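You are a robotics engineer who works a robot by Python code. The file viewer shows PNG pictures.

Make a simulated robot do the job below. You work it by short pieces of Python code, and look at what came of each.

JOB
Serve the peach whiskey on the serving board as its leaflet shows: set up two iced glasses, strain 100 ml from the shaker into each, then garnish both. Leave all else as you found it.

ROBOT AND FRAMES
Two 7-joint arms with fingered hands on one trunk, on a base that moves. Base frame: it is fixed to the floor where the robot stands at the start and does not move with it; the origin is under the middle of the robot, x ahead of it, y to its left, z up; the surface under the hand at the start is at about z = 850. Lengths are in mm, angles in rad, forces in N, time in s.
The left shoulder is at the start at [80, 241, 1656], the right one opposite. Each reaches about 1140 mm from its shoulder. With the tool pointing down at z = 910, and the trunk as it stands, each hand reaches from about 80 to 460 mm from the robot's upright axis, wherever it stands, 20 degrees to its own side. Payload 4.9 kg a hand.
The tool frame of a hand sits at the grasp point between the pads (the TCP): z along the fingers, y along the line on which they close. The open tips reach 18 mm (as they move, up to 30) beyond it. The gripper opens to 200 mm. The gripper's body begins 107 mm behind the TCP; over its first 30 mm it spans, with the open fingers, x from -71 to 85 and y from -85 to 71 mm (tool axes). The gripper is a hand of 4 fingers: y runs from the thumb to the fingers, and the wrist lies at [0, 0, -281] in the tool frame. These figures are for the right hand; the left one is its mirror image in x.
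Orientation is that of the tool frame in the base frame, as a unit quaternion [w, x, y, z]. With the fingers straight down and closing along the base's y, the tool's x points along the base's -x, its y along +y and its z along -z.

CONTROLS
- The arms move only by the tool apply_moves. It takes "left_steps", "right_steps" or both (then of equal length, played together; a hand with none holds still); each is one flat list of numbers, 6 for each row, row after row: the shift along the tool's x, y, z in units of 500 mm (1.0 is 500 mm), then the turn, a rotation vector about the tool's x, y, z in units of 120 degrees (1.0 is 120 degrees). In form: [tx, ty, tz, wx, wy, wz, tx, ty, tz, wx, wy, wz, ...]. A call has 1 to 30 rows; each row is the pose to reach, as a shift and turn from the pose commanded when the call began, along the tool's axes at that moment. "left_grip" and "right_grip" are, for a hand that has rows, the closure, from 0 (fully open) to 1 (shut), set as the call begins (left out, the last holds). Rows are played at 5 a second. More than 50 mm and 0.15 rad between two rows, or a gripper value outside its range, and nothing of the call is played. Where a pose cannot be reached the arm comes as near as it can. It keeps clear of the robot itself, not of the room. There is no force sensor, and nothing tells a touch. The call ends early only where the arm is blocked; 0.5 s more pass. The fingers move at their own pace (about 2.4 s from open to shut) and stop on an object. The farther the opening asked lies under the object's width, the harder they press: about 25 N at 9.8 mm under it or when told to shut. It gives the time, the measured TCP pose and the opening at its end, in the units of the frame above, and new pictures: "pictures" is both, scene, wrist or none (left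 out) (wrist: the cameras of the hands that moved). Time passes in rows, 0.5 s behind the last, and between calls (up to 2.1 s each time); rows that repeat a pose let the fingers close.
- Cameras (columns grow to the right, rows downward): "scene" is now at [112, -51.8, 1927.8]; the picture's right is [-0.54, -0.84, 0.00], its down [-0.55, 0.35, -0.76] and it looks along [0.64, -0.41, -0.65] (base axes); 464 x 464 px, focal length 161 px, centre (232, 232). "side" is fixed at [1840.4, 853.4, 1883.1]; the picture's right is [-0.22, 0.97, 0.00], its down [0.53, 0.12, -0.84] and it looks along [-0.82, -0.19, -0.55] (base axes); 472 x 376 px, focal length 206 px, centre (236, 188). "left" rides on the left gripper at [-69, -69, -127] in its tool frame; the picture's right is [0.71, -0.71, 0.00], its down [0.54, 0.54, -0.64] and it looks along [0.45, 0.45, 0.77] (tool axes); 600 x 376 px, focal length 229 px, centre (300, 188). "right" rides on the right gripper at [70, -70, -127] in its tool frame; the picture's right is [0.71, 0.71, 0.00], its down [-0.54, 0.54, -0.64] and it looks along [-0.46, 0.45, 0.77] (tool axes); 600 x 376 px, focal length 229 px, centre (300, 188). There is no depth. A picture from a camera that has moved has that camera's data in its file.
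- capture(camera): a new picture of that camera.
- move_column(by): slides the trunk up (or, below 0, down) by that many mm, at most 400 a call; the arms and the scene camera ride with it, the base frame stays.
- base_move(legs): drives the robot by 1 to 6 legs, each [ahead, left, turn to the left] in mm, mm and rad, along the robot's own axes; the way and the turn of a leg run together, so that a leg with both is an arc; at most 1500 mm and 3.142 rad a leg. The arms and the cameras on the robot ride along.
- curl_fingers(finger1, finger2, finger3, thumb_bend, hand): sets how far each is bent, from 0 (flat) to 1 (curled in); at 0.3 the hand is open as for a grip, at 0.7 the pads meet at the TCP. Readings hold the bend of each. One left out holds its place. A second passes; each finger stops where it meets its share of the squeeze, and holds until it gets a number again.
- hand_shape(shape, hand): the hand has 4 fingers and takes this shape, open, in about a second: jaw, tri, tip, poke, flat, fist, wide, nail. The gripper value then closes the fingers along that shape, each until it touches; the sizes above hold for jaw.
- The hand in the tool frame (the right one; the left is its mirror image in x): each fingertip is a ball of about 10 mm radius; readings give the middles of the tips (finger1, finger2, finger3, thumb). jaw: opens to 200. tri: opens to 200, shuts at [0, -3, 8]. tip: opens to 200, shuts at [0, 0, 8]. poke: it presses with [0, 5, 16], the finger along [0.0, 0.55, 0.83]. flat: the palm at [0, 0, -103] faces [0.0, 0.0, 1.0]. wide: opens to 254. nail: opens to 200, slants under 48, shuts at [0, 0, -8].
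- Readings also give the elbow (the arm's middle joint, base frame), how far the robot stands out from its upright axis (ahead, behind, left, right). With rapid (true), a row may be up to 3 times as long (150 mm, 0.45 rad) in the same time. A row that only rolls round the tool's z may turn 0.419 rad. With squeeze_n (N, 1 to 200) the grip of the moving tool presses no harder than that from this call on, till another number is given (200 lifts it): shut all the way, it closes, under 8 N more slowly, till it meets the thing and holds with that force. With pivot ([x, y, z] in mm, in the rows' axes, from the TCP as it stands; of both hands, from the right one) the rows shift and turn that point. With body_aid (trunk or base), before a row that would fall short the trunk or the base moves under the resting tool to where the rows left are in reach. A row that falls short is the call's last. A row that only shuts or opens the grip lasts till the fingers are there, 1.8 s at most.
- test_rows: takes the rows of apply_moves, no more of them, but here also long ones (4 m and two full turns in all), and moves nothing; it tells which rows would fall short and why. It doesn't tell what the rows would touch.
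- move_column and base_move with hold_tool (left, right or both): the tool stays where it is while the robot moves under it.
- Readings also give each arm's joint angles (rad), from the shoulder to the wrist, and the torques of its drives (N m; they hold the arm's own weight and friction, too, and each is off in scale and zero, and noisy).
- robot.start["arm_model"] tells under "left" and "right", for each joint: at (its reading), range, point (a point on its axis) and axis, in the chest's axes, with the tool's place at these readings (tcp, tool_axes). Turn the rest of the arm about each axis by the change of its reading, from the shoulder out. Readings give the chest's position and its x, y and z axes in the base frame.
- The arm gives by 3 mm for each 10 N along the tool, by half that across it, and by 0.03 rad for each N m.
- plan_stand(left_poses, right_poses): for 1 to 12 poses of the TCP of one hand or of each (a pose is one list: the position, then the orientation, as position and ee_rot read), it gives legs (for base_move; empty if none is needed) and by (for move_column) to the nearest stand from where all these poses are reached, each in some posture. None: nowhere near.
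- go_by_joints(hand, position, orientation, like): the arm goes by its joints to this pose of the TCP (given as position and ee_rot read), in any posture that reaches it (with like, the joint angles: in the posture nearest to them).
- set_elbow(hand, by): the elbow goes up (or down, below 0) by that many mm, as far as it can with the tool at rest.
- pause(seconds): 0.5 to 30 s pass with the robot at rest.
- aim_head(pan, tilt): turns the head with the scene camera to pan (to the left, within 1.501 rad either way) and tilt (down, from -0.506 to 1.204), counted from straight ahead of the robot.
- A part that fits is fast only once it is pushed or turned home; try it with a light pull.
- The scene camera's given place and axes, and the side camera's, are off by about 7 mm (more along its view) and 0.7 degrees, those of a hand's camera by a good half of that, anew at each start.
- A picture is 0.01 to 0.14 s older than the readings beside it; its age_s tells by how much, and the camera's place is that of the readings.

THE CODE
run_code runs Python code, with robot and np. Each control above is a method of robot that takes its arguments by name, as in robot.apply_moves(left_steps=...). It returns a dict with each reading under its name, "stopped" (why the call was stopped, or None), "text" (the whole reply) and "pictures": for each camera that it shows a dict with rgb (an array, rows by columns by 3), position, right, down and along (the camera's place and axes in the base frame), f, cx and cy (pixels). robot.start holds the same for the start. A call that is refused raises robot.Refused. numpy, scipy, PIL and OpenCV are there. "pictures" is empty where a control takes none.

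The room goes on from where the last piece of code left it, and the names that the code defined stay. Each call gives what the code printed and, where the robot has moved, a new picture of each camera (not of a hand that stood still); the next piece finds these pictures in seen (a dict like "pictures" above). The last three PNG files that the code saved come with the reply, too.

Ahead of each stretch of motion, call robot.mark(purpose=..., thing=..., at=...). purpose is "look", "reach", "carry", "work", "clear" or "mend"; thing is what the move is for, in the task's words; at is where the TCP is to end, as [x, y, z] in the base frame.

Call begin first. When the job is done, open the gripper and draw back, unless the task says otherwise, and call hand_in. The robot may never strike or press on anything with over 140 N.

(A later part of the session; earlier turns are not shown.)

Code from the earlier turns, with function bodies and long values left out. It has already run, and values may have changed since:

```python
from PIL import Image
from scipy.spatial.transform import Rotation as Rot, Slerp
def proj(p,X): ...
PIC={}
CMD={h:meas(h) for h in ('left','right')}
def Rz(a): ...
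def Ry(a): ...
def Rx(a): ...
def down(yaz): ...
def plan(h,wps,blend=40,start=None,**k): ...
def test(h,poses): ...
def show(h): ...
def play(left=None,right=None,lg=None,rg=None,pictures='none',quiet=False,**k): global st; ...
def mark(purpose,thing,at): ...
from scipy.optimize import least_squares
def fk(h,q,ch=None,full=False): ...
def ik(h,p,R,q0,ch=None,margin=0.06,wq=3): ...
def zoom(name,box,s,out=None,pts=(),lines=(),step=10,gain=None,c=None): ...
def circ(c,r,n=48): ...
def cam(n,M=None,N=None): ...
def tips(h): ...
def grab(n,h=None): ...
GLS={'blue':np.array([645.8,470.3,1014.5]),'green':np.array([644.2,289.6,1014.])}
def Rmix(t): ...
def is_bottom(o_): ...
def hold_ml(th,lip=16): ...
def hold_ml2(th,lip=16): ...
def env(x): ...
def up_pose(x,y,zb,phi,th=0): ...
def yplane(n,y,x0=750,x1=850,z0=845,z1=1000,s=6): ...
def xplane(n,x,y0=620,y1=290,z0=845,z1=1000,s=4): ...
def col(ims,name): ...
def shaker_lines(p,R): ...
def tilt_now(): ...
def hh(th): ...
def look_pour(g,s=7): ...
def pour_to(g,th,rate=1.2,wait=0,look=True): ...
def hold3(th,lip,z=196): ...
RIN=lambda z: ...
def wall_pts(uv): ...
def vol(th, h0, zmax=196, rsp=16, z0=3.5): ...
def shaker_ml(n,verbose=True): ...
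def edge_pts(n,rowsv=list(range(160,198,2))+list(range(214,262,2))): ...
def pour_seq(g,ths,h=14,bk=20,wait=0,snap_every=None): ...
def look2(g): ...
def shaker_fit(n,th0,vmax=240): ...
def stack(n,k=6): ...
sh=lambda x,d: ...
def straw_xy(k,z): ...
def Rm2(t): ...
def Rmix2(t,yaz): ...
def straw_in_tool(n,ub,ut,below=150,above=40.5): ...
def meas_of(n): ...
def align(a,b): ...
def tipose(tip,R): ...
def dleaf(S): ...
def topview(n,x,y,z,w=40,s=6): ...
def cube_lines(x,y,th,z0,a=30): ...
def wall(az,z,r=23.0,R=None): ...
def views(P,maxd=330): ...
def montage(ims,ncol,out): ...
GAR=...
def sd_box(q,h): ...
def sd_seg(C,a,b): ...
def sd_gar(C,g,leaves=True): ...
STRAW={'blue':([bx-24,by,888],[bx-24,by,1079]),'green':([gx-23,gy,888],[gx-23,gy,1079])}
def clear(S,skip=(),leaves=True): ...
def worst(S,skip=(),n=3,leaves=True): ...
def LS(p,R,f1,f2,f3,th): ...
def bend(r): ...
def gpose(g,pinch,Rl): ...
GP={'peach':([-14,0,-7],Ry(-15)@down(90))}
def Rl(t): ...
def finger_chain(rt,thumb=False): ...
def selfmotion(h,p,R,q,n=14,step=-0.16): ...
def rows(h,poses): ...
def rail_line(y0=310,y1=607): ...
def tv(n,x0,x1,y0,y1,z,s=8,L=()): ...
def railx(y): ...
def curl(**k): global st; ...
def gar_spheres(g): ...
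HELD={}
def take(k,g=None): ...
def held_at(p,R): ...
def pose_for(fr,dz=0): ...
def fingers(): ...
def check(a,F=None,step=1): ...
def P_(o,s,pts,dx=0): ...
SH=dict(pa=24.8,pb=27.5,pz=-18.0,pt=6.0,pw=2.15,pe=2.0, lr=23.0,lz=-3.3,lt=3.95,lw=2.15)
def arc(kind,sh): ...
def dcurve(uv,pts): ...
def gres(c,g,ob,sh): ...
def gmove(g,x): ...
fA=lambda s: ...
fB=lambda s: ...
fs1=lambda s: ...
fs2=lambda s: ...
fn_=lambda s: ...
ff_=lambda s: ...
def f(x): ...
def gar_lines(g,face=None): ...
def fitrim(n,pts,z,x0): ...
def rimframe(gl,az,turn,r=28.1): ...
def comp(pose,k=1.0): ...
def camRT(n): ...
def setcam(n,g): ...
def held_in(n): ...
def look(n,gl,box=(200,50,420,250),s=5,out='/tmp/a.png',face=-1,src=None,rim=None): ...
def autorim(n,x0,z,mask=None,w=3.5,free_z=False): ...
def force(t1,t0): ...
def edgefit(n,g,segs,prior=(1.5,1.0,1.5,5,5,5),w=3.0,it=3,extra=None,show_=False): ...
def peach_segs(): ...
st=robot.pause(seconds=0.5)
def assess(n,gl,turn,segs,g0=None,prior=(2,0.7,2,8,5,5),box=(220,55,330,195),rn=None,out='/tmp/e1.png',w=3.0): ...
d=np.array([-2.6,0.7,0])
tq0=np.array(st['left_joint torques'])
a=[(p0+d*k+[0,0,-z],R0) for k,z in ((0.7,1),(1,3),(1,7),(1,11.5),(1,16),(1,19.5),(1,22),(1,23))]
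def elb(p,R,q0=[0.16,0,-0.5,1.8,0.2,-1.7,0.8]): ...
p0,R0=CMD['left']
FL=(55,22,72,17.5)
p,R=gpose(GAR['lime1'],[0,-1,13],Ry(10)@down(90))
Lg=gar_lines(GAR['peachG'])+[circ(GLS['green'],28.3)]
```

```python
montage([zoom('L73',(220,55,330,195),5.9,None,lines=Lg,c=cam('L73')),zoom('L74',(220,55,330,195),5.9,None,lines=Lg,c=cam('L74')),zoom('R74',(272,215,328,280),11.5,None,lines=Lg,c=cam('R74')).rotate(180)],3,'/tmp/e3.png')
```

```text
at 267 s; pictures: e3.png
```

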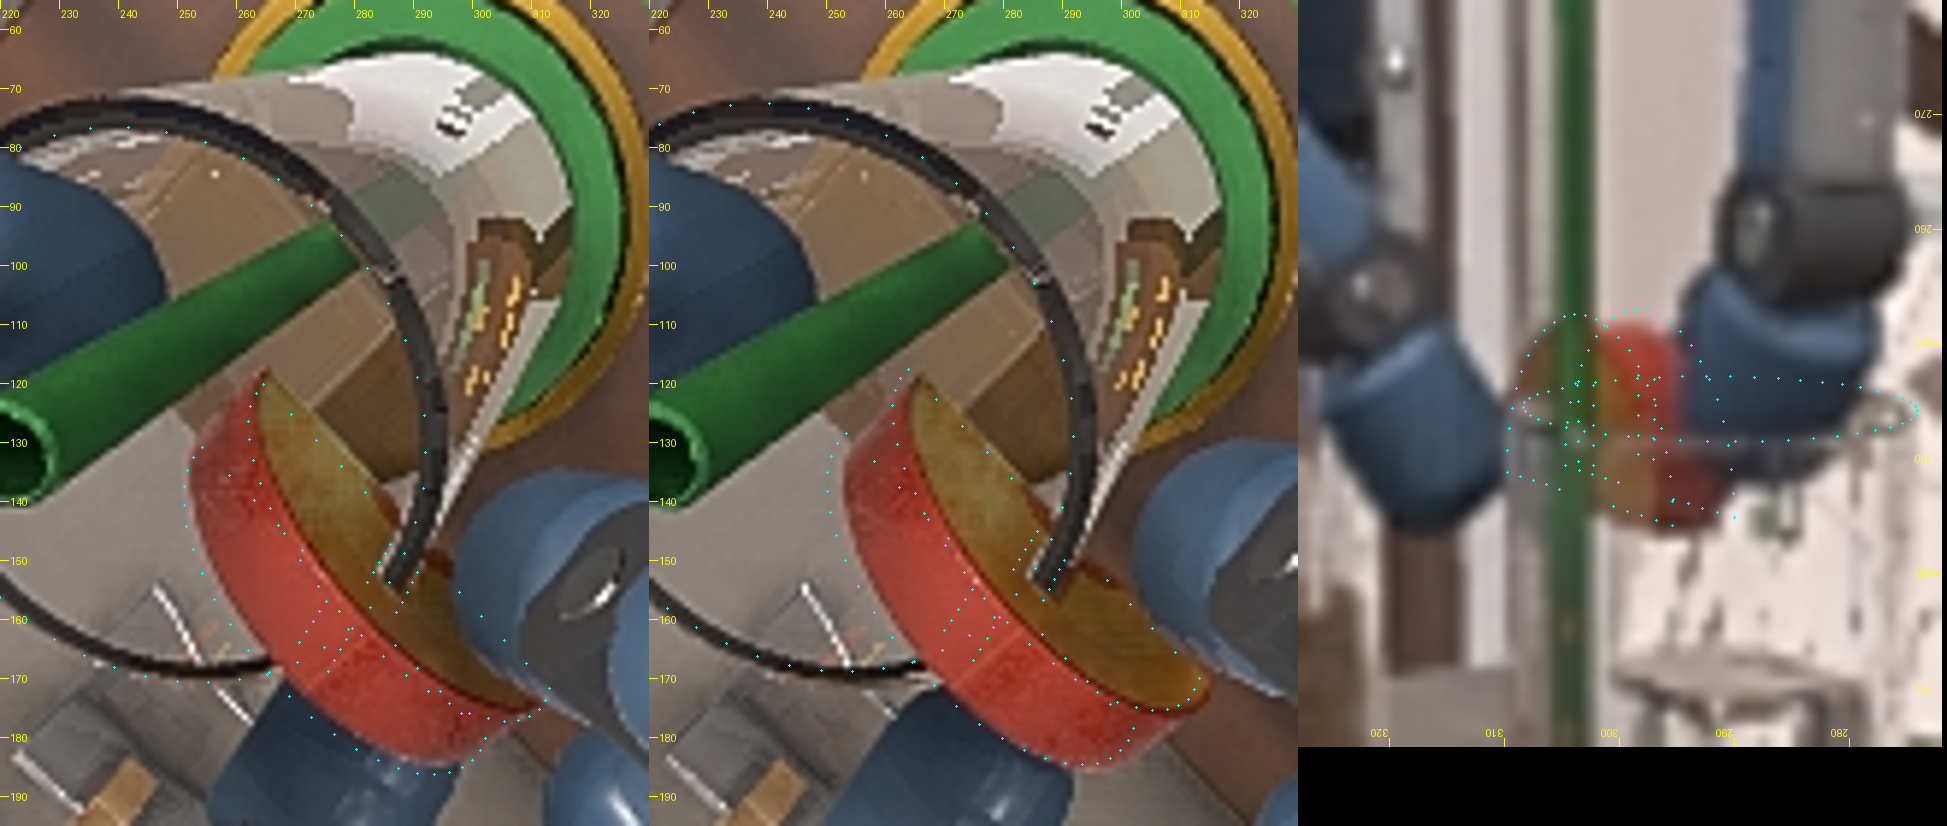

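```python
st=robot.move_column(by=85);st.setdefault('pictures',{});print(st['stopped'],st['chest position'],st['left_fingertips'])
for h in ('left','right'): CMD[h]=(CMD[h][0]+[0,0,85],CMD[h][1]);show(h)
grab('L75');grab('R75')
GP['lime']=([0,-0.5,13],Ry(10)@down(90))
pp,Rp=gpose(GAR['lime1'],*GP['lime']);pre=pp+[2,0,36]
p0,R0=CMD['left']
w=[([715,372,1095],Rz(28)@R0),([782,440,1030],Rz(-22)@Rp),(pre+[0,-3,22],Rp),(pre,Rp)]
a=plan('left',w,blend=22,v=42,w=0.14);o=test('left',a);check(a,FL)
Image.fromarray(PIC['R75']['rgb']).rotate(180).crop((200,40,400,240)).resize((1000,1000),Image.BICUBIC).save('/tmp/f1.png')
```

```text
None [342.0, 175.5, 1741.4] [[-55.0, -0.4, 8.1], [-0.1, 21.9, 9.1], [64.2, -0.5, 8.6], [0.1, -17.3, 8.1]]
left at [ 641.1  334.7 1099. ] err [ 1.8 -0.  -0.2] rot err(deg) [0.1 0.3 0.1] open 42.5 fingers q [0.22, -0.01, -0.66, 1.86, 0.23, -1.77, 0.5] elbow [ 274.4  571.1 1294.6] t 268.2
right at [ 505.3   95.2 1096.9] err [ 0.3  0.2 -0.1] rot err(deg) [ 0.1  0.  -0.2] open 145.2 jaw q [-1.16, -1.05, 0.61, 2.23, 0.73, -0.87, -1.21] elbow [ 120.7 -240.  1489.2] t 268.2
every row is in reach
left fingertips at the last pose, as now bent (base frame): [[968.0, -133.0, 930.0], [938.0, -83.0, 939.0], [875.0, -62.0, 950.0], [914.0, -114.0, 939.0]]
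[ 646.  338. 1099.] straw_green 26.0 straw_blue 41.7 | 
[ 659.  344. 1098.] straw_blue 38.9 straw_green 39.5 | 
[ 678.  354. 1097.] straw_blue 37.8 blue 50.3 | 
[ 698.  364. 1096.] straw_blue 40.4 blue 48.4 | 
[ 717.  374. 1092.] straw_blue 44.2 blue 46.3 | 
[ 728.  386. 1082.] blue 40.2 straw_blue 44.7 | 
[ 740.  397. 1071.] blue 34.8 straw_blue 46.8 | 
[ 751.  408. 1060.] blue 31.0 peachB 50.8 | 
[ 762.  419. 1050.] blue 29.2 peachB 50.4 | 
[ 773.  431. 1039.] blue 30.1 peachB 52.7 | 
[ 783.  443. 1025.] blue 30.9 peachB 54.2 | 
[ 787.  457. 1005.] blue 27.0 peachB 49.6 | 
[791. 468. 987.] blue 26.5 peachB 50.1 | 
[794. 478. 971.] blue 29.1 leaflet 42.5 | 
[795. 482. 955.] lime1 29.6 blue 30.3 | 
[795. 483. 947.] lime1 22.3 leaflet 29.3 |
at 268 s; pictures: scene, right, left, side, f1.png
```

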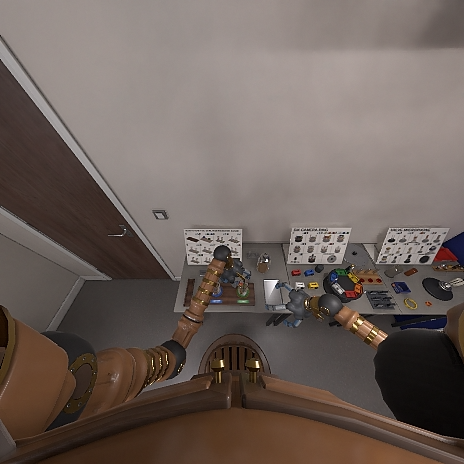

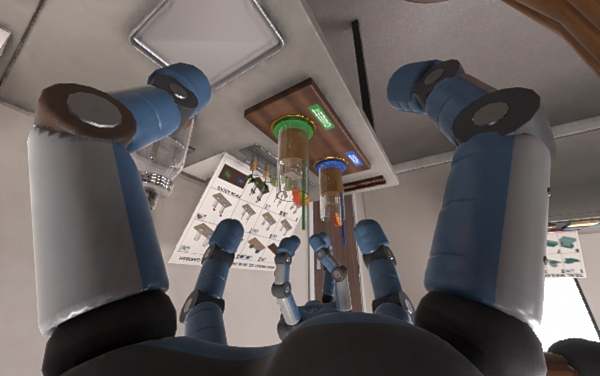

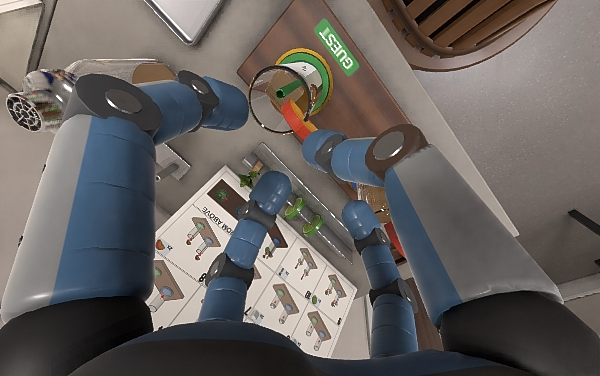

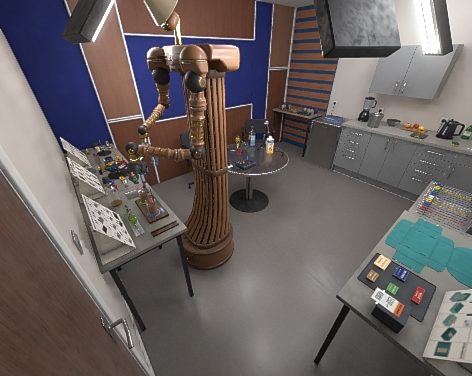

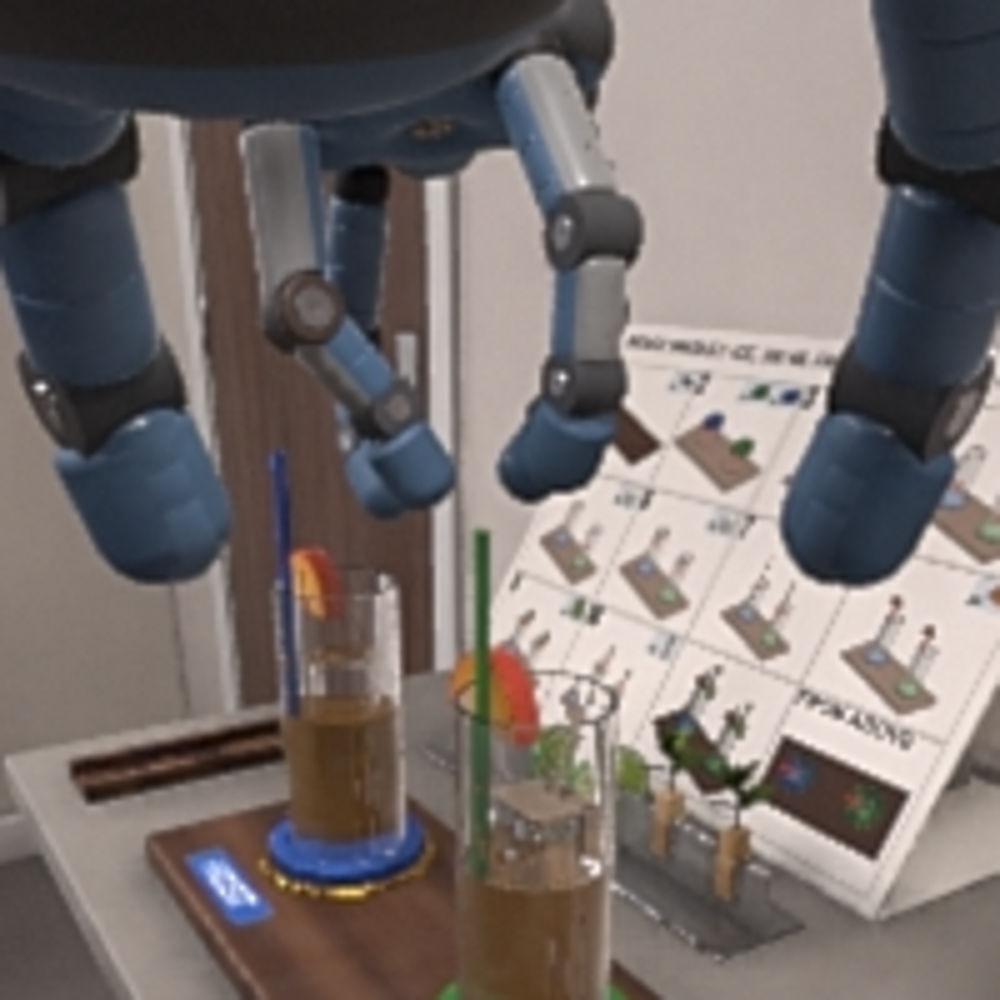

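```python
pp,Rp=gpose(GAR['lime1'],[0,-0.8,13.2],GP['lime'][1]);pe=pp+[-1,0,0]
w=[([715,372,1095],Rz(28)@R0),([782,440,1030],Rz(-22)@Rp),(pe+[2,-2,58],Rp),(pe+[0,0,30],Rp),(pe,Rp)]
a=plan('left',w,blend=18,v=42,w=0.14,a1=6);o=test('left',a);assert 'short' not in o['text'];check(a[-7:],FL)
mark('reach','lime wheel',pp)
play(left=a,pictures='wrist');grab('L76');print(tips('left'))
L=sum([gar_lines(GAR[k],-1) for k in ('lime1','lime2')],[])+rail_line()
zoom('L76',(230,40,400,200),6,'/tmp/f2.png',lines=L,c=cam('L76'))
```

```text
every row is in reach
left fingertips at the last pose, as now bent (base frame): [[965.0, -132.0, 894.0], [935.0, -81.0, 903.0], [872.0, -60.0, 914.0], [912.0, -112.0, 904.0]]
[ 788.  460. 1001.] blue 25.8 peachB 48.8 | 
[791. 471. 984.] blue 26.4 peachB 49.9 | 
[793. 480. 964.] blue 28.4 lime1 37.8 | 
[792. 482. 943.] lime1 18.5 lime2 26.7 | 
[792. 483. 927.] lime1 6.8 rail 17.9 | 
[792. 483. 917.] lime1 4.5 rail 7.6 | 
[792. 483. 912.] rail 2.7 lime1 4.5 | 
left at [793.2 483.3 911.5] err [ 1.1  0.5 -0.2] rot err(deg) [ 0.3  0.4 -0.1] open 42.5 fingers q [0.02, 0.47, -0.41, 0.81, 0.24, -1.42, 1.84] elbow [ 474.3  582.9 1357.9] t 272.2
left tips tool [[-55.0, -0.4, 8.1], [-0.1, 21.9, 9.1], [71.9, 0.4, 7.7], [0.1, -17.3, 8.1]] bend [0.52, 0.65, 0.45, 0.67]
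[[845.8 482.5 893.6]
 [791.8 505.2 902.6]
 [721.1 484.2 916.9]
 [791.5 466.  903.5]]
at 272 s; pictures: scene, left, side, f2.png
```

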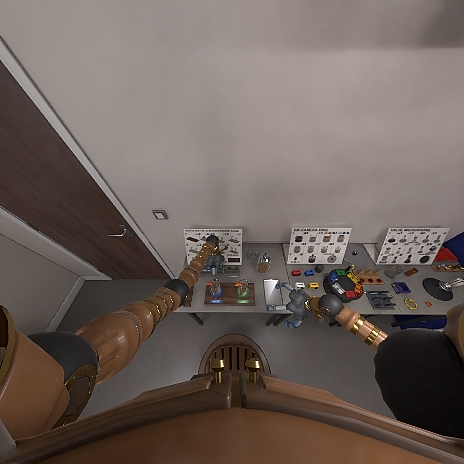

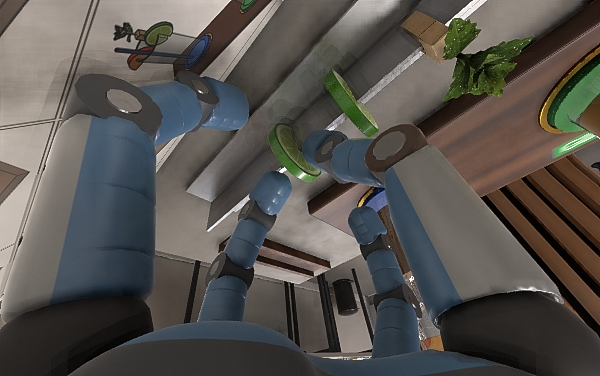

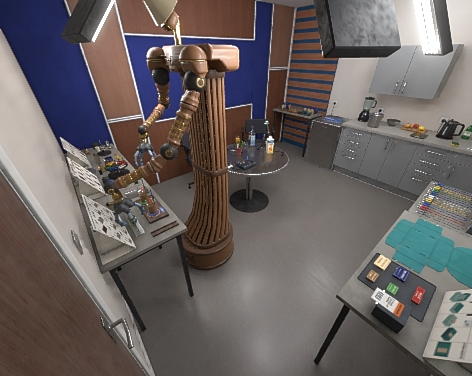

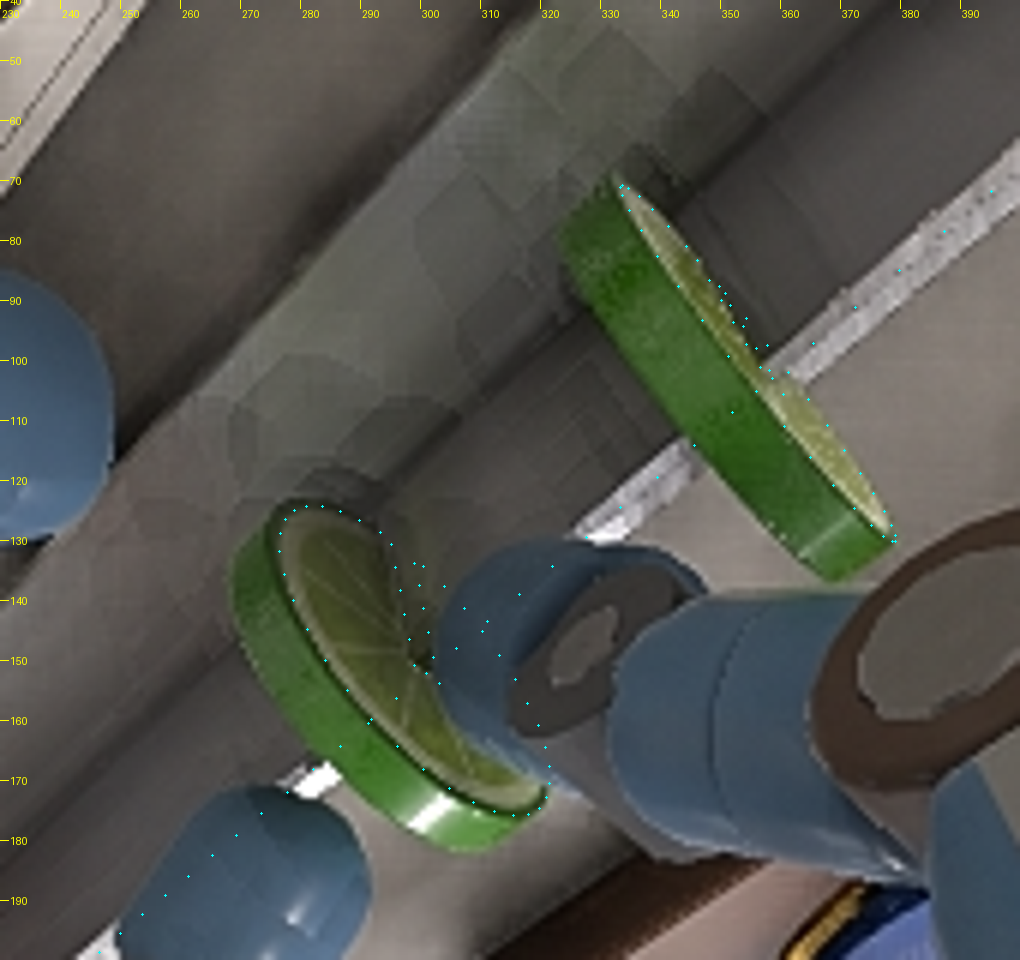

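```python
curl(f2=4,th=11.0)
st=robot.pause(seconds=0.5);st.setdefault('pictures',{});print(st['left_fingertips']);grab('L77')
def lime_segs():
    A,h=arc('lime',SH);f=lambda A,s: np.c_[A[:,0],np.full(len(A),s*h),A[:,1]]
    ix=lambda a0,a1,d=8: slice(int((a0+90)*2),int((a1+90)*2),d*2)
    return [f(A[ix(-70,15)],-1),f(A[ix(45,150)],1)]
ims=[]
for n in ('L76','L77'):
    g,x,e,Q=edgefit(n,GAR['lime1'],lime_segs(),prior=(1,0.7,0.7,3,1,2));print(np.round(x,1),e)
    ims.append(zoom(n,(255,110,335,195),11,None,lines=gar_lines(g),c=cam(n),gain=1.8,step=5))
montage(ims,2,'/tmp/f3.png')
```

```text
curl None [[-55.0, -0.4, 8.1], [0.2, 13.3, 7.8], [71.9, 0.4, 7.7], [-0.2, -12.2, 7.9]] [0.52, 0.69, 0.45, 0.69] open 41.3 t 273.4
[[-55.0, -0.4, 8.1], [-0.1, 10.6, 6.8], [71.9, 0.4, 7.7], [0.4, -13.2, 8.5]]
[ 2.  -0.6  1.4  0.7  0.   0.1] 0.4035765745922852
[ 0.4 -0.6  0.5  1.9  0.   1.5] 0.2887767808364363
at 274 s; pictures: scene, side, f3.png
```

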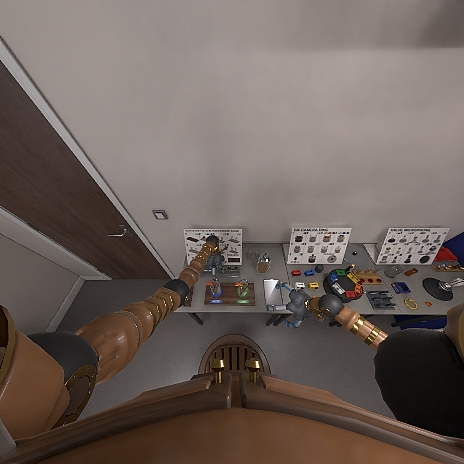

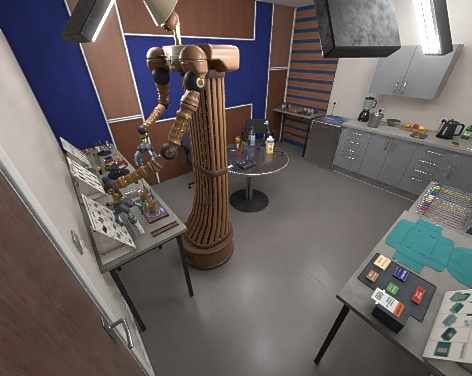

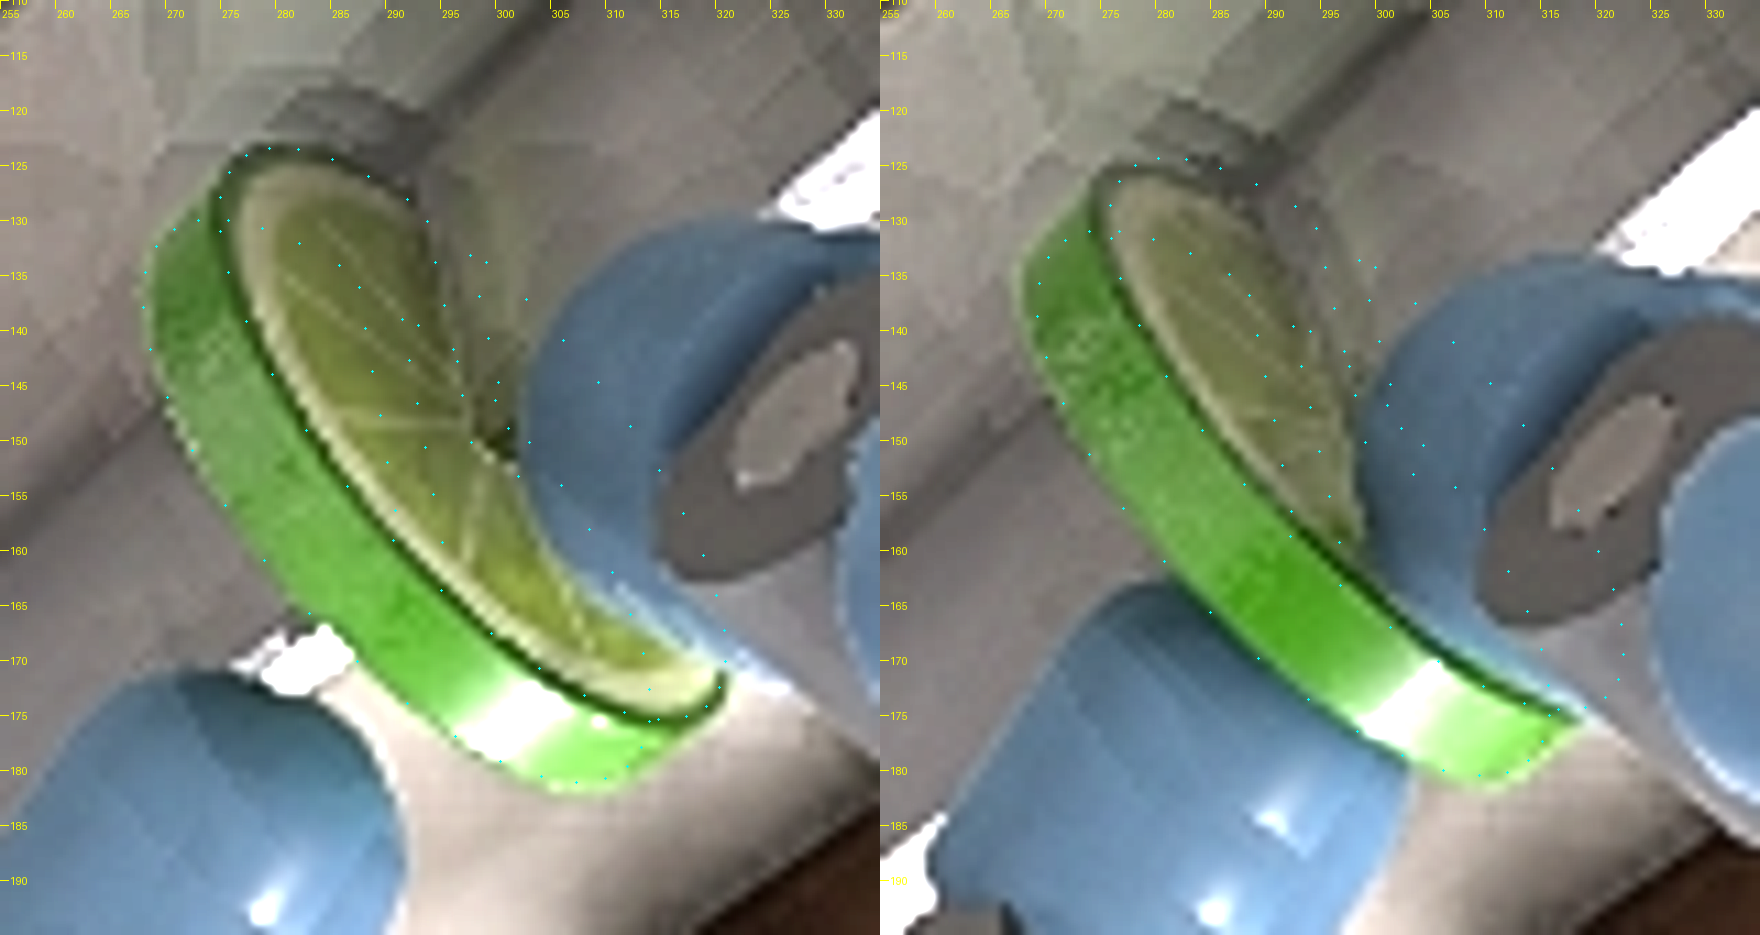

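```python
def ptfit(n,g,ob,prior=(1.5,1.5,1.5,15,3,10),pinch=True,more=()):
    T=(lambda p,R,t: p+t@R.T)(*meas_of(n),np.array(PIC[n]['st']['left_fingertips']));mid=(T[1]+T[3])/2
    def f(x):
        h=gmove(g,x);return np.r_[gres(cam(n),h,ob,SH)/0.35,x/np.array(prior),[(mid-h['S'])@h['R'][:,1]/0.8] if pinch else []]
    o=least_squares(f,np.zeros(6),loss='soft_l1');h=gmove(g,o.x);print('fit',np.round(o.x,1),'cost',round(o.cost,1),'pinch at',np.round((mid-h['S'])@h['R'],1));return h
o=(255,110)
ob76=dict(near=P_(o,11,[(330,152),(270,143),(222,170),(209,230),(226,320),(280,425),(360,520),(470,625),(580,705),(660,731),(722,715)]),far=P_(o,11,[(142,290),(160,390),(220,500),(290,595),(400,715),(500,780),(580,795)]))
ob77=dict(near=P_(o,11,[(1215,188),(1150,165),(1105,175),(1089,215),(1107,290),(1160,385),(1240,485),(1340,585),(1450,665),(1540,712)],880),far=P_(o,11,[(1015,290),(1035,370),(1090,470),(1160,570),(1280,682),(1380,755),(1460,790)],880))
g76=dict(GAR['lime1'])
def f(x):
    sh=dict(SH);sh.update(lr=x[6],lt=x[7]);return np.r_[gres(cam('L76'),gmove(g76,x[:6]),ob76,sh)/0.35,x[:6]/[0.7,1,0.7,1,1,1.5]]
o_=least_squares(f,np.r_[np.zeros(6),23,3.55]);print(np.round(o_.x,2),o_.cost);SH.update(lr=o_.x[6],lt=o_.x[7])
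g=ptfit('L77',gmove(g76,o_.x[:6]),ob77,prior=(1.0,2,0.8,15,1,6))
zoom('L77',(255,110,335,195),9,'/tmp/f3.png',lines=gar_lines(g),c=cam('L77'),gain=1.8,step=5)
take('lime1',g);setcam('L77',g)
p0,R0=CMD['left'];ph,Rh=pose_for(rimframe('blue',-90,-90),33)
w=[(p0+[0,0,50],R0),([790,470,1025],Rz(-28)@R0),([735,440,1075],Rz(18)@Rh),(ph+[35,-2,14],Rh),(ph+[2,0,7],Rh),(ph,Rh)]
a=plan('left',w,blend=20,v=42,w=0.14,a0=9);o=test('left',a);check(a);check([pose_for(rimframe('blue',-90,-90))])
```

```text
[ 0.4  0.1 -0.2 -0.1 -0.1  1.1 24.1  3.4] 11.46588824140715
fit [-0.1 -0.1  0.9  5.3  0.  -0.1] cost 4.6 pinch at [-0.5 -0.3 12.8]
every row is in reach
left fingertips at the last pose, as now bent (base frame): [[750.0, -84.0, 1052.0], [792.0, -49.0, 1062.0], [829.0, 12.0, 1075.0], [774.0, -34.0, 1062.0]]
[792. 483. 921.] rail 11.6 leaflet 17.5 | rail 1.8
[792. 483. 938.] leaflet 26.8 blue 27.5 | rail 5.0
[792. 482. 964.] blue 27.8 leaflet 40.9 | rail 29.5
[791. 479. 981.] blue 29.6 peachB 50.7 | rail 46.2
[791. 475. 999.] blue 34.7 peachB 52.6 | lime2 57.5
[ 790.  472. 1017.] blue 44.0 peachB 58.3 | lime2 70.1
[ 785.  467. 1030.] blue 47.9 peachB 61.7 | lime2 79.4
[ 775.  462. 1039.] blue 49.3 peachB 60.5 | blue 79.6
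[ 765.  457. 1047.] blue 52.6 peachB 60.9 | blue 72.0
[ 756.  451. 1056.] blue 57.2 peachB 63.3 | blue 65.3
[ 746.  446. 1065.] blue 62.5 peachB 67.0 | blue 59.9
[ 735.  441. 1074.] blue 62.7 peachB 70.9 | blue 54.7
[ 715.  440. 1078.] blue 54.4 straw_blue 63.2 | blue 40.9
[ 694.  441. 1082.] straw_blue 46.4 blue 50.2 | blue 28.5
[ 669.  442. 1081.] straw_blue 27.7 blue 46.9 | blue 19.7
[ 652.  443. 1076.] straw_blue 18.2 blue 40.1 | blue 15.7
[ 648.  443. 1070.] straw_blue 16.7 blue 33.9 | blue 9.9
[ 648.  443. 1037.] blue 0.9 peachB 7.8 | blue 2.3
at 274 s; pictures: scene, side, f3.png
```

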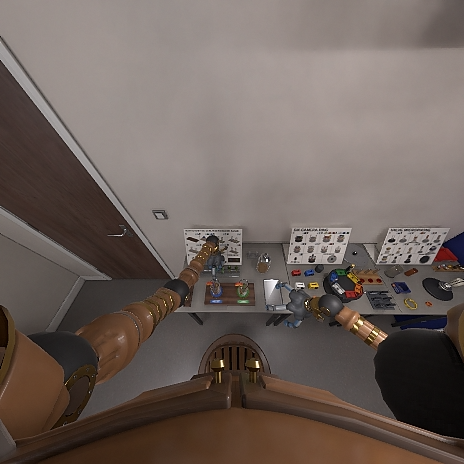

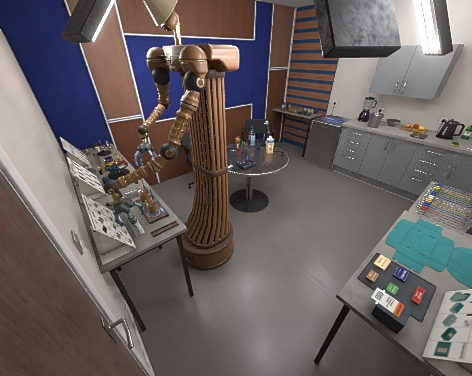

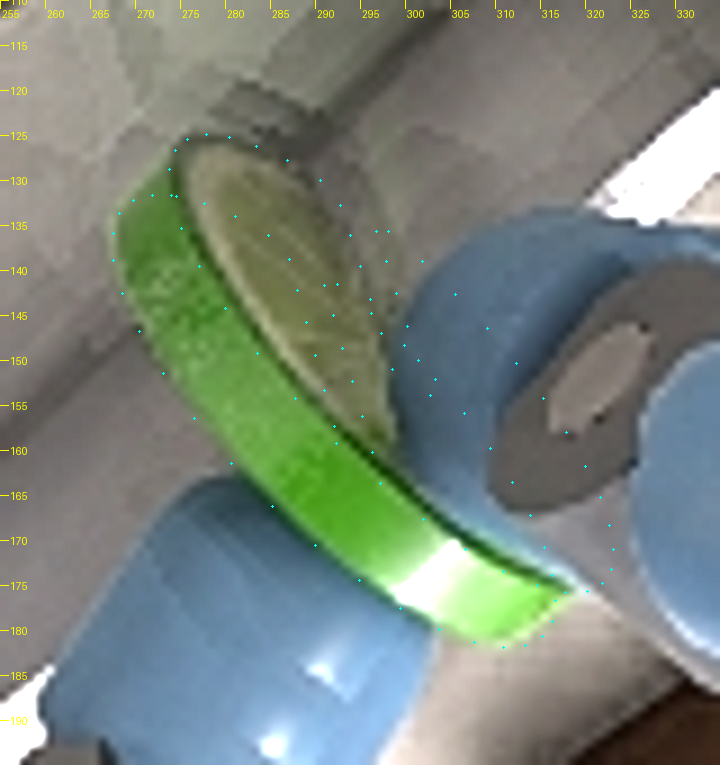

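```python
mark('carry','lime wheel',pose_for(rimframe('blue',-90,-90))[0])
play(left=a,pictures='wrist');grab('L78');grab('R78');print(st['left_fingertips'])
n='L78';r_=autorim(n,GLS['blue'][:2],GLS['blue'][2],free_z=True);rim=r_[0][:3];gg=held_in(n);print(r_,gg['S']-rim)
Lg=gar_lines(gg)+[circ(rim,28.3)];u,v=proj(cam('R78'),gg['S'])
montage([zoom(n,(255,100,345,195),10.5,None,lines=Lg,c=cam(n),gain=1.5,step=5),zoom('R78',(int(u-25),int(v-32),int(u+25),int(v+25)),17,None,lines=Lg,c=cam('R78')).rotate(180)],2,'/tmp/g1.png')
```

```text
left at [ 648.6  442.6 1069.6] err [ 1.1 -0.3 -0.2] rot err(deg) [ 0.4 -0.2  0. ] open 41.8 fingers q [0.32, 0.06, -0.8, 1.74, -0.09, -1.94, 0.41] elbow [ 305.4  580.7 1296.8] t 277.7
[[-55.0, -0.4, 8.1], [-0.2, 8.8, 6.7], [71.9, 0.4, 7.7], [-0.6, -13.7, 8.4]]
(array([ 646.8,  471.2, 1016.3,   28.2]), 18, np.float64(0.3682375144490253)) [  1.1 -26.2  32.7]
at 278 s; pictures: scene, left, side, g1.png
```

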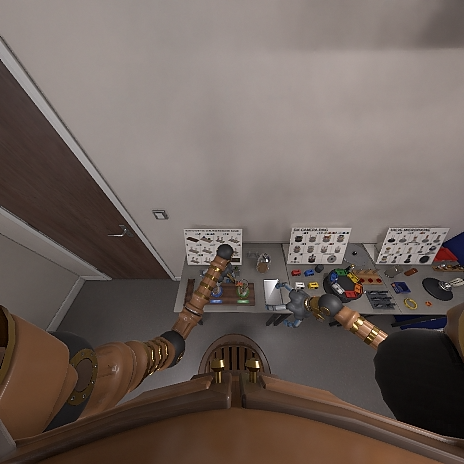

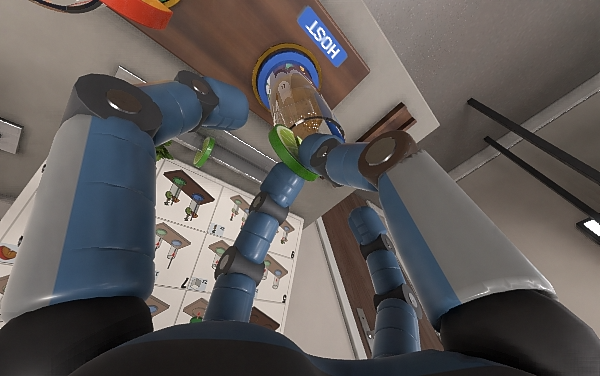

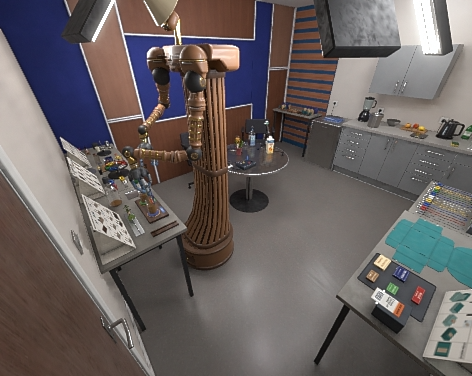

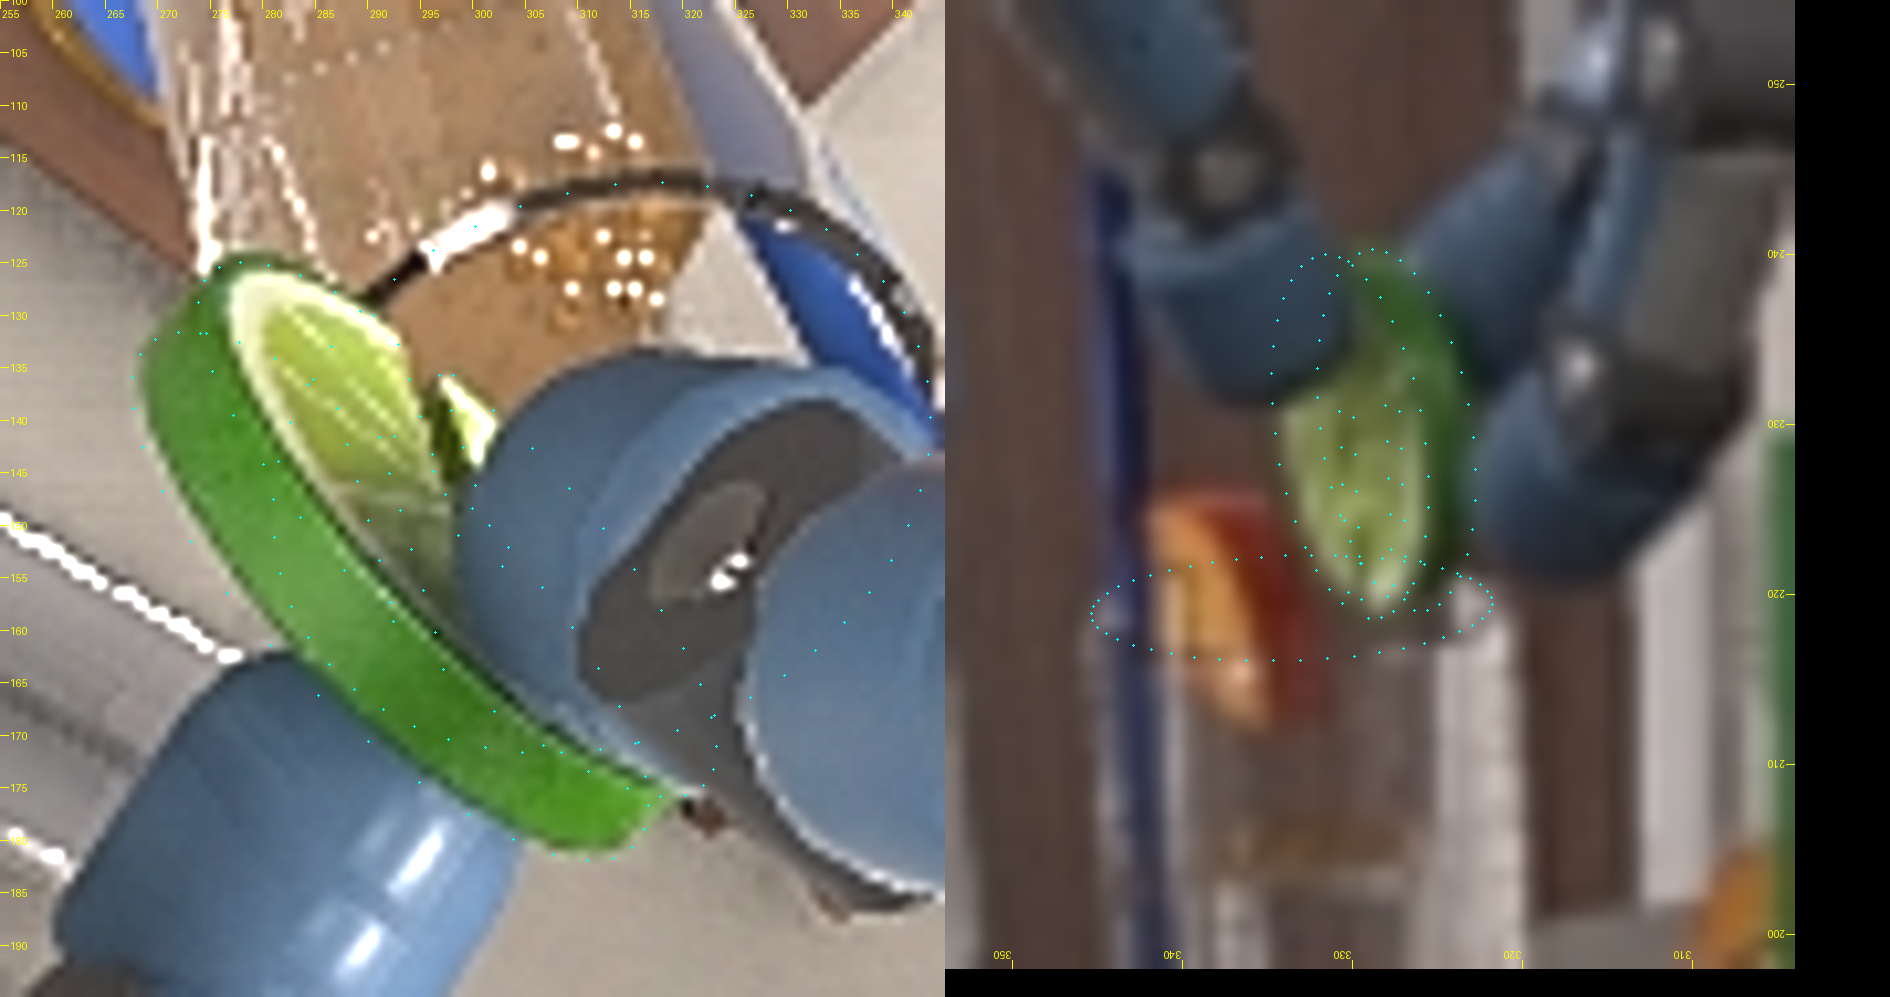

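```python
ims=[PIC['L78']['rgb'].astype(float)]+[robot.capture(camera='left')['pictures']['left']['rgb'].astype(float) for i in range(3)]
PIC['L78']['rgb']=np.mean(ims,0).round().astype(np.uint8)
montage([zoom('L78',(270,118,310,160),22,None,step=2),zoom('L78',(270,118,310,160),22,None,step=2,lines=Lg,c=cam('L78'))],2,'/tmp/g2.png')
montage([yplane(n,y,770,815,855,900,20) for n,y in (('L14',486.7),('L14',436.8))],2,'/tmp/g3.png')
```

```text
at 278 s; pictures: g2.png, g3.png
```

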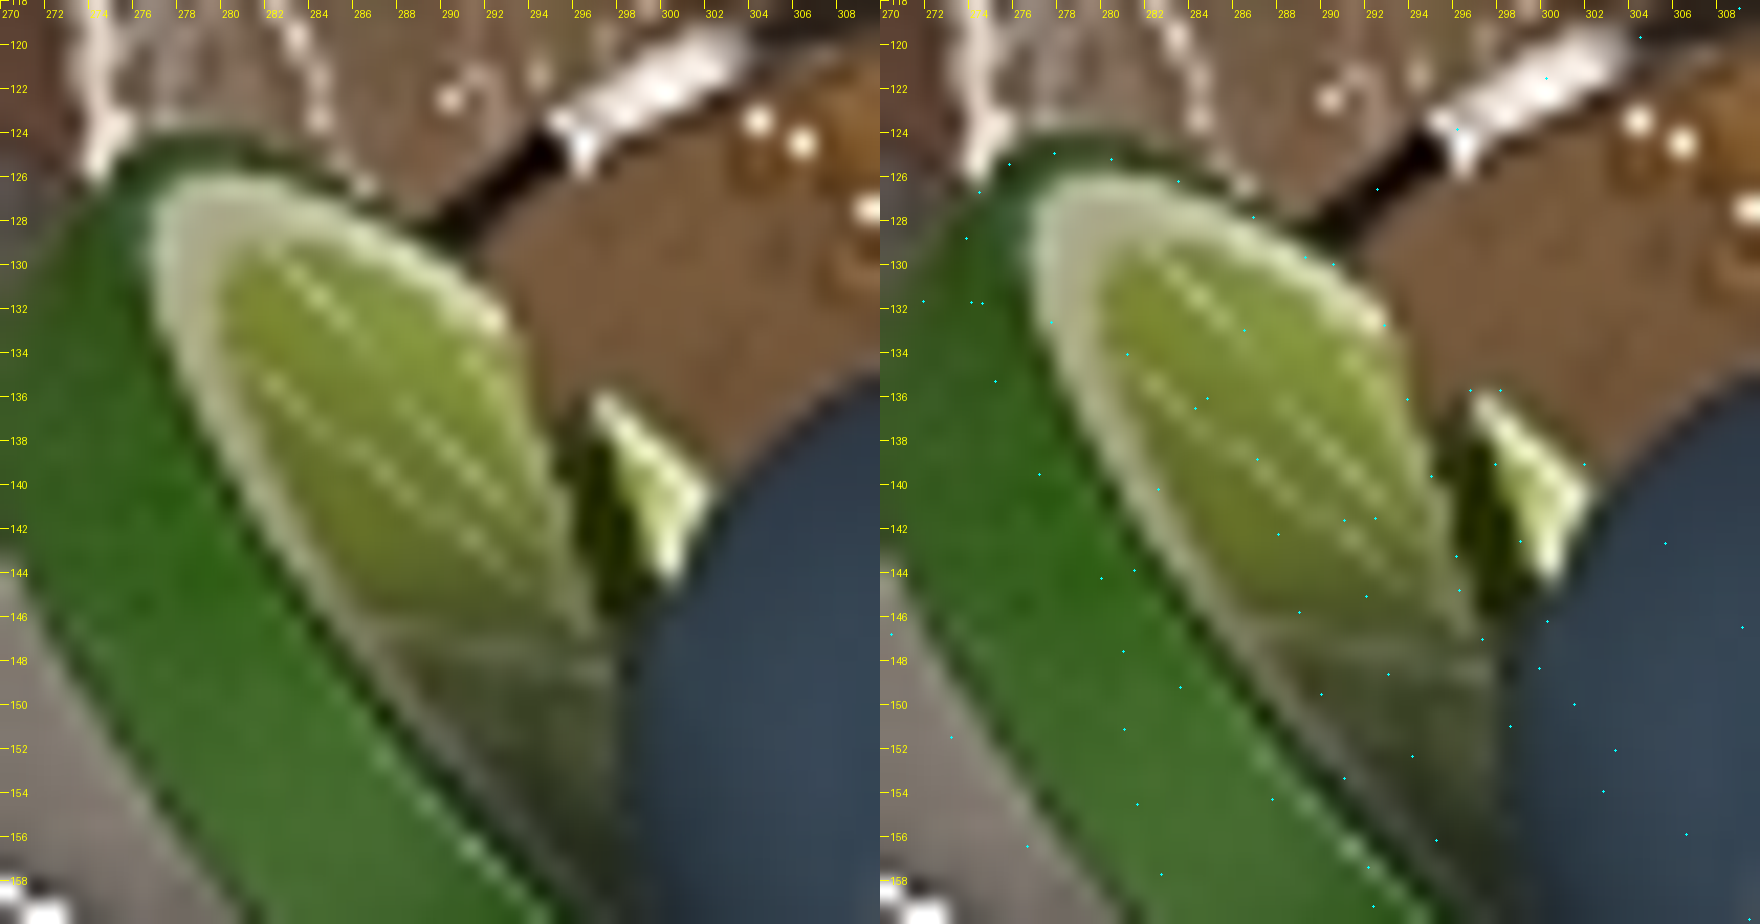

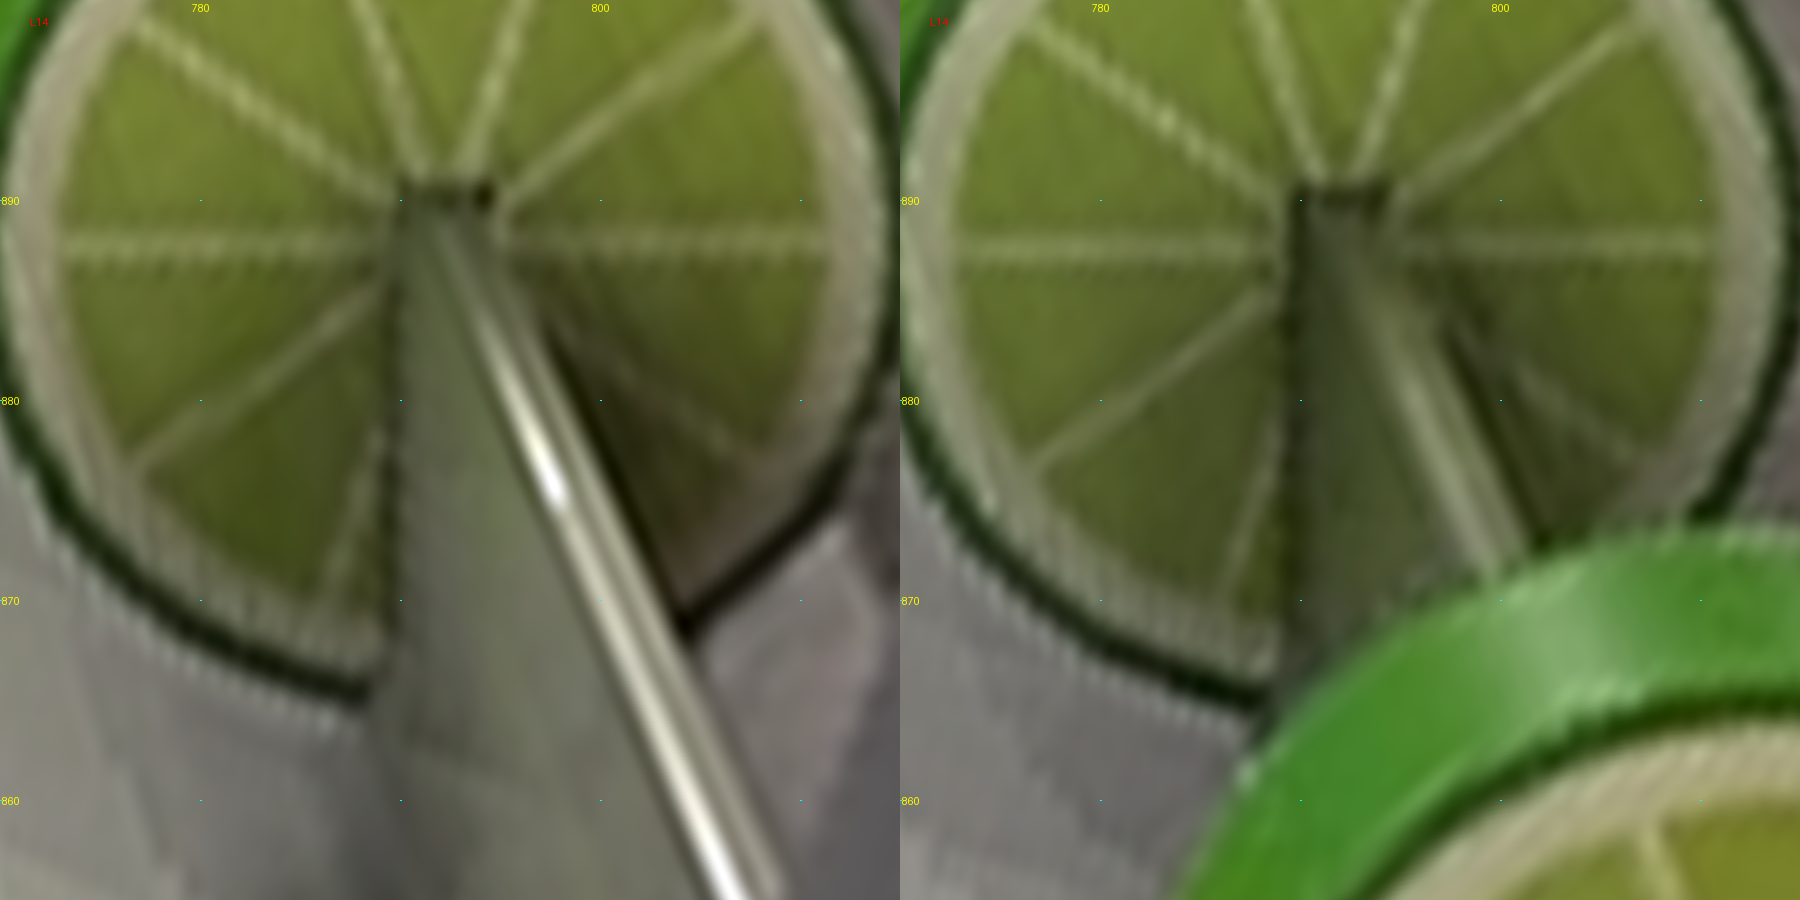

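```python
for z in (1015.3,1016.3,1017.3): print(autorim('L78',[646.5,471.5],z))
gg=held_in('L78');print('S',gg['S'],'mouth',gg['S']+gg['R']@[0,0,-27],'rot',np.degrees(Rot.from_matrix(gg['R']@Rz(-90).T).as_rotvec()))
rim=autorim('L78',[646.5,471.5],1016.4)[0][:3]
zoom('L78',(255,35,360,200),8,'/tmp/g4.png',lines=[circ(rim,27,90),circ(rim,29.6,90),circ([rim[0],rim[1],878],40,60)],c=cam('L78'),step=5)
```

```text
(array([ 646.8,  471.7, 1015.3,   28.1]), 23, np.float64(0.5715238364245119))
(array([ 646.6,  471.1, 1016.3,   28. ]), 22, np.float64(0.5641638496926932))
(array([ 646.5,  470.6, 1017.3,   28.2]), 19, np.float64(0.5806850009131368))
S [ 647.9  445.  1049. ] mouth [ 647.9  445.3 1022. ] rot [ 0.5 -0.2  0. ]
at 278 s; pictures: g4.png
```

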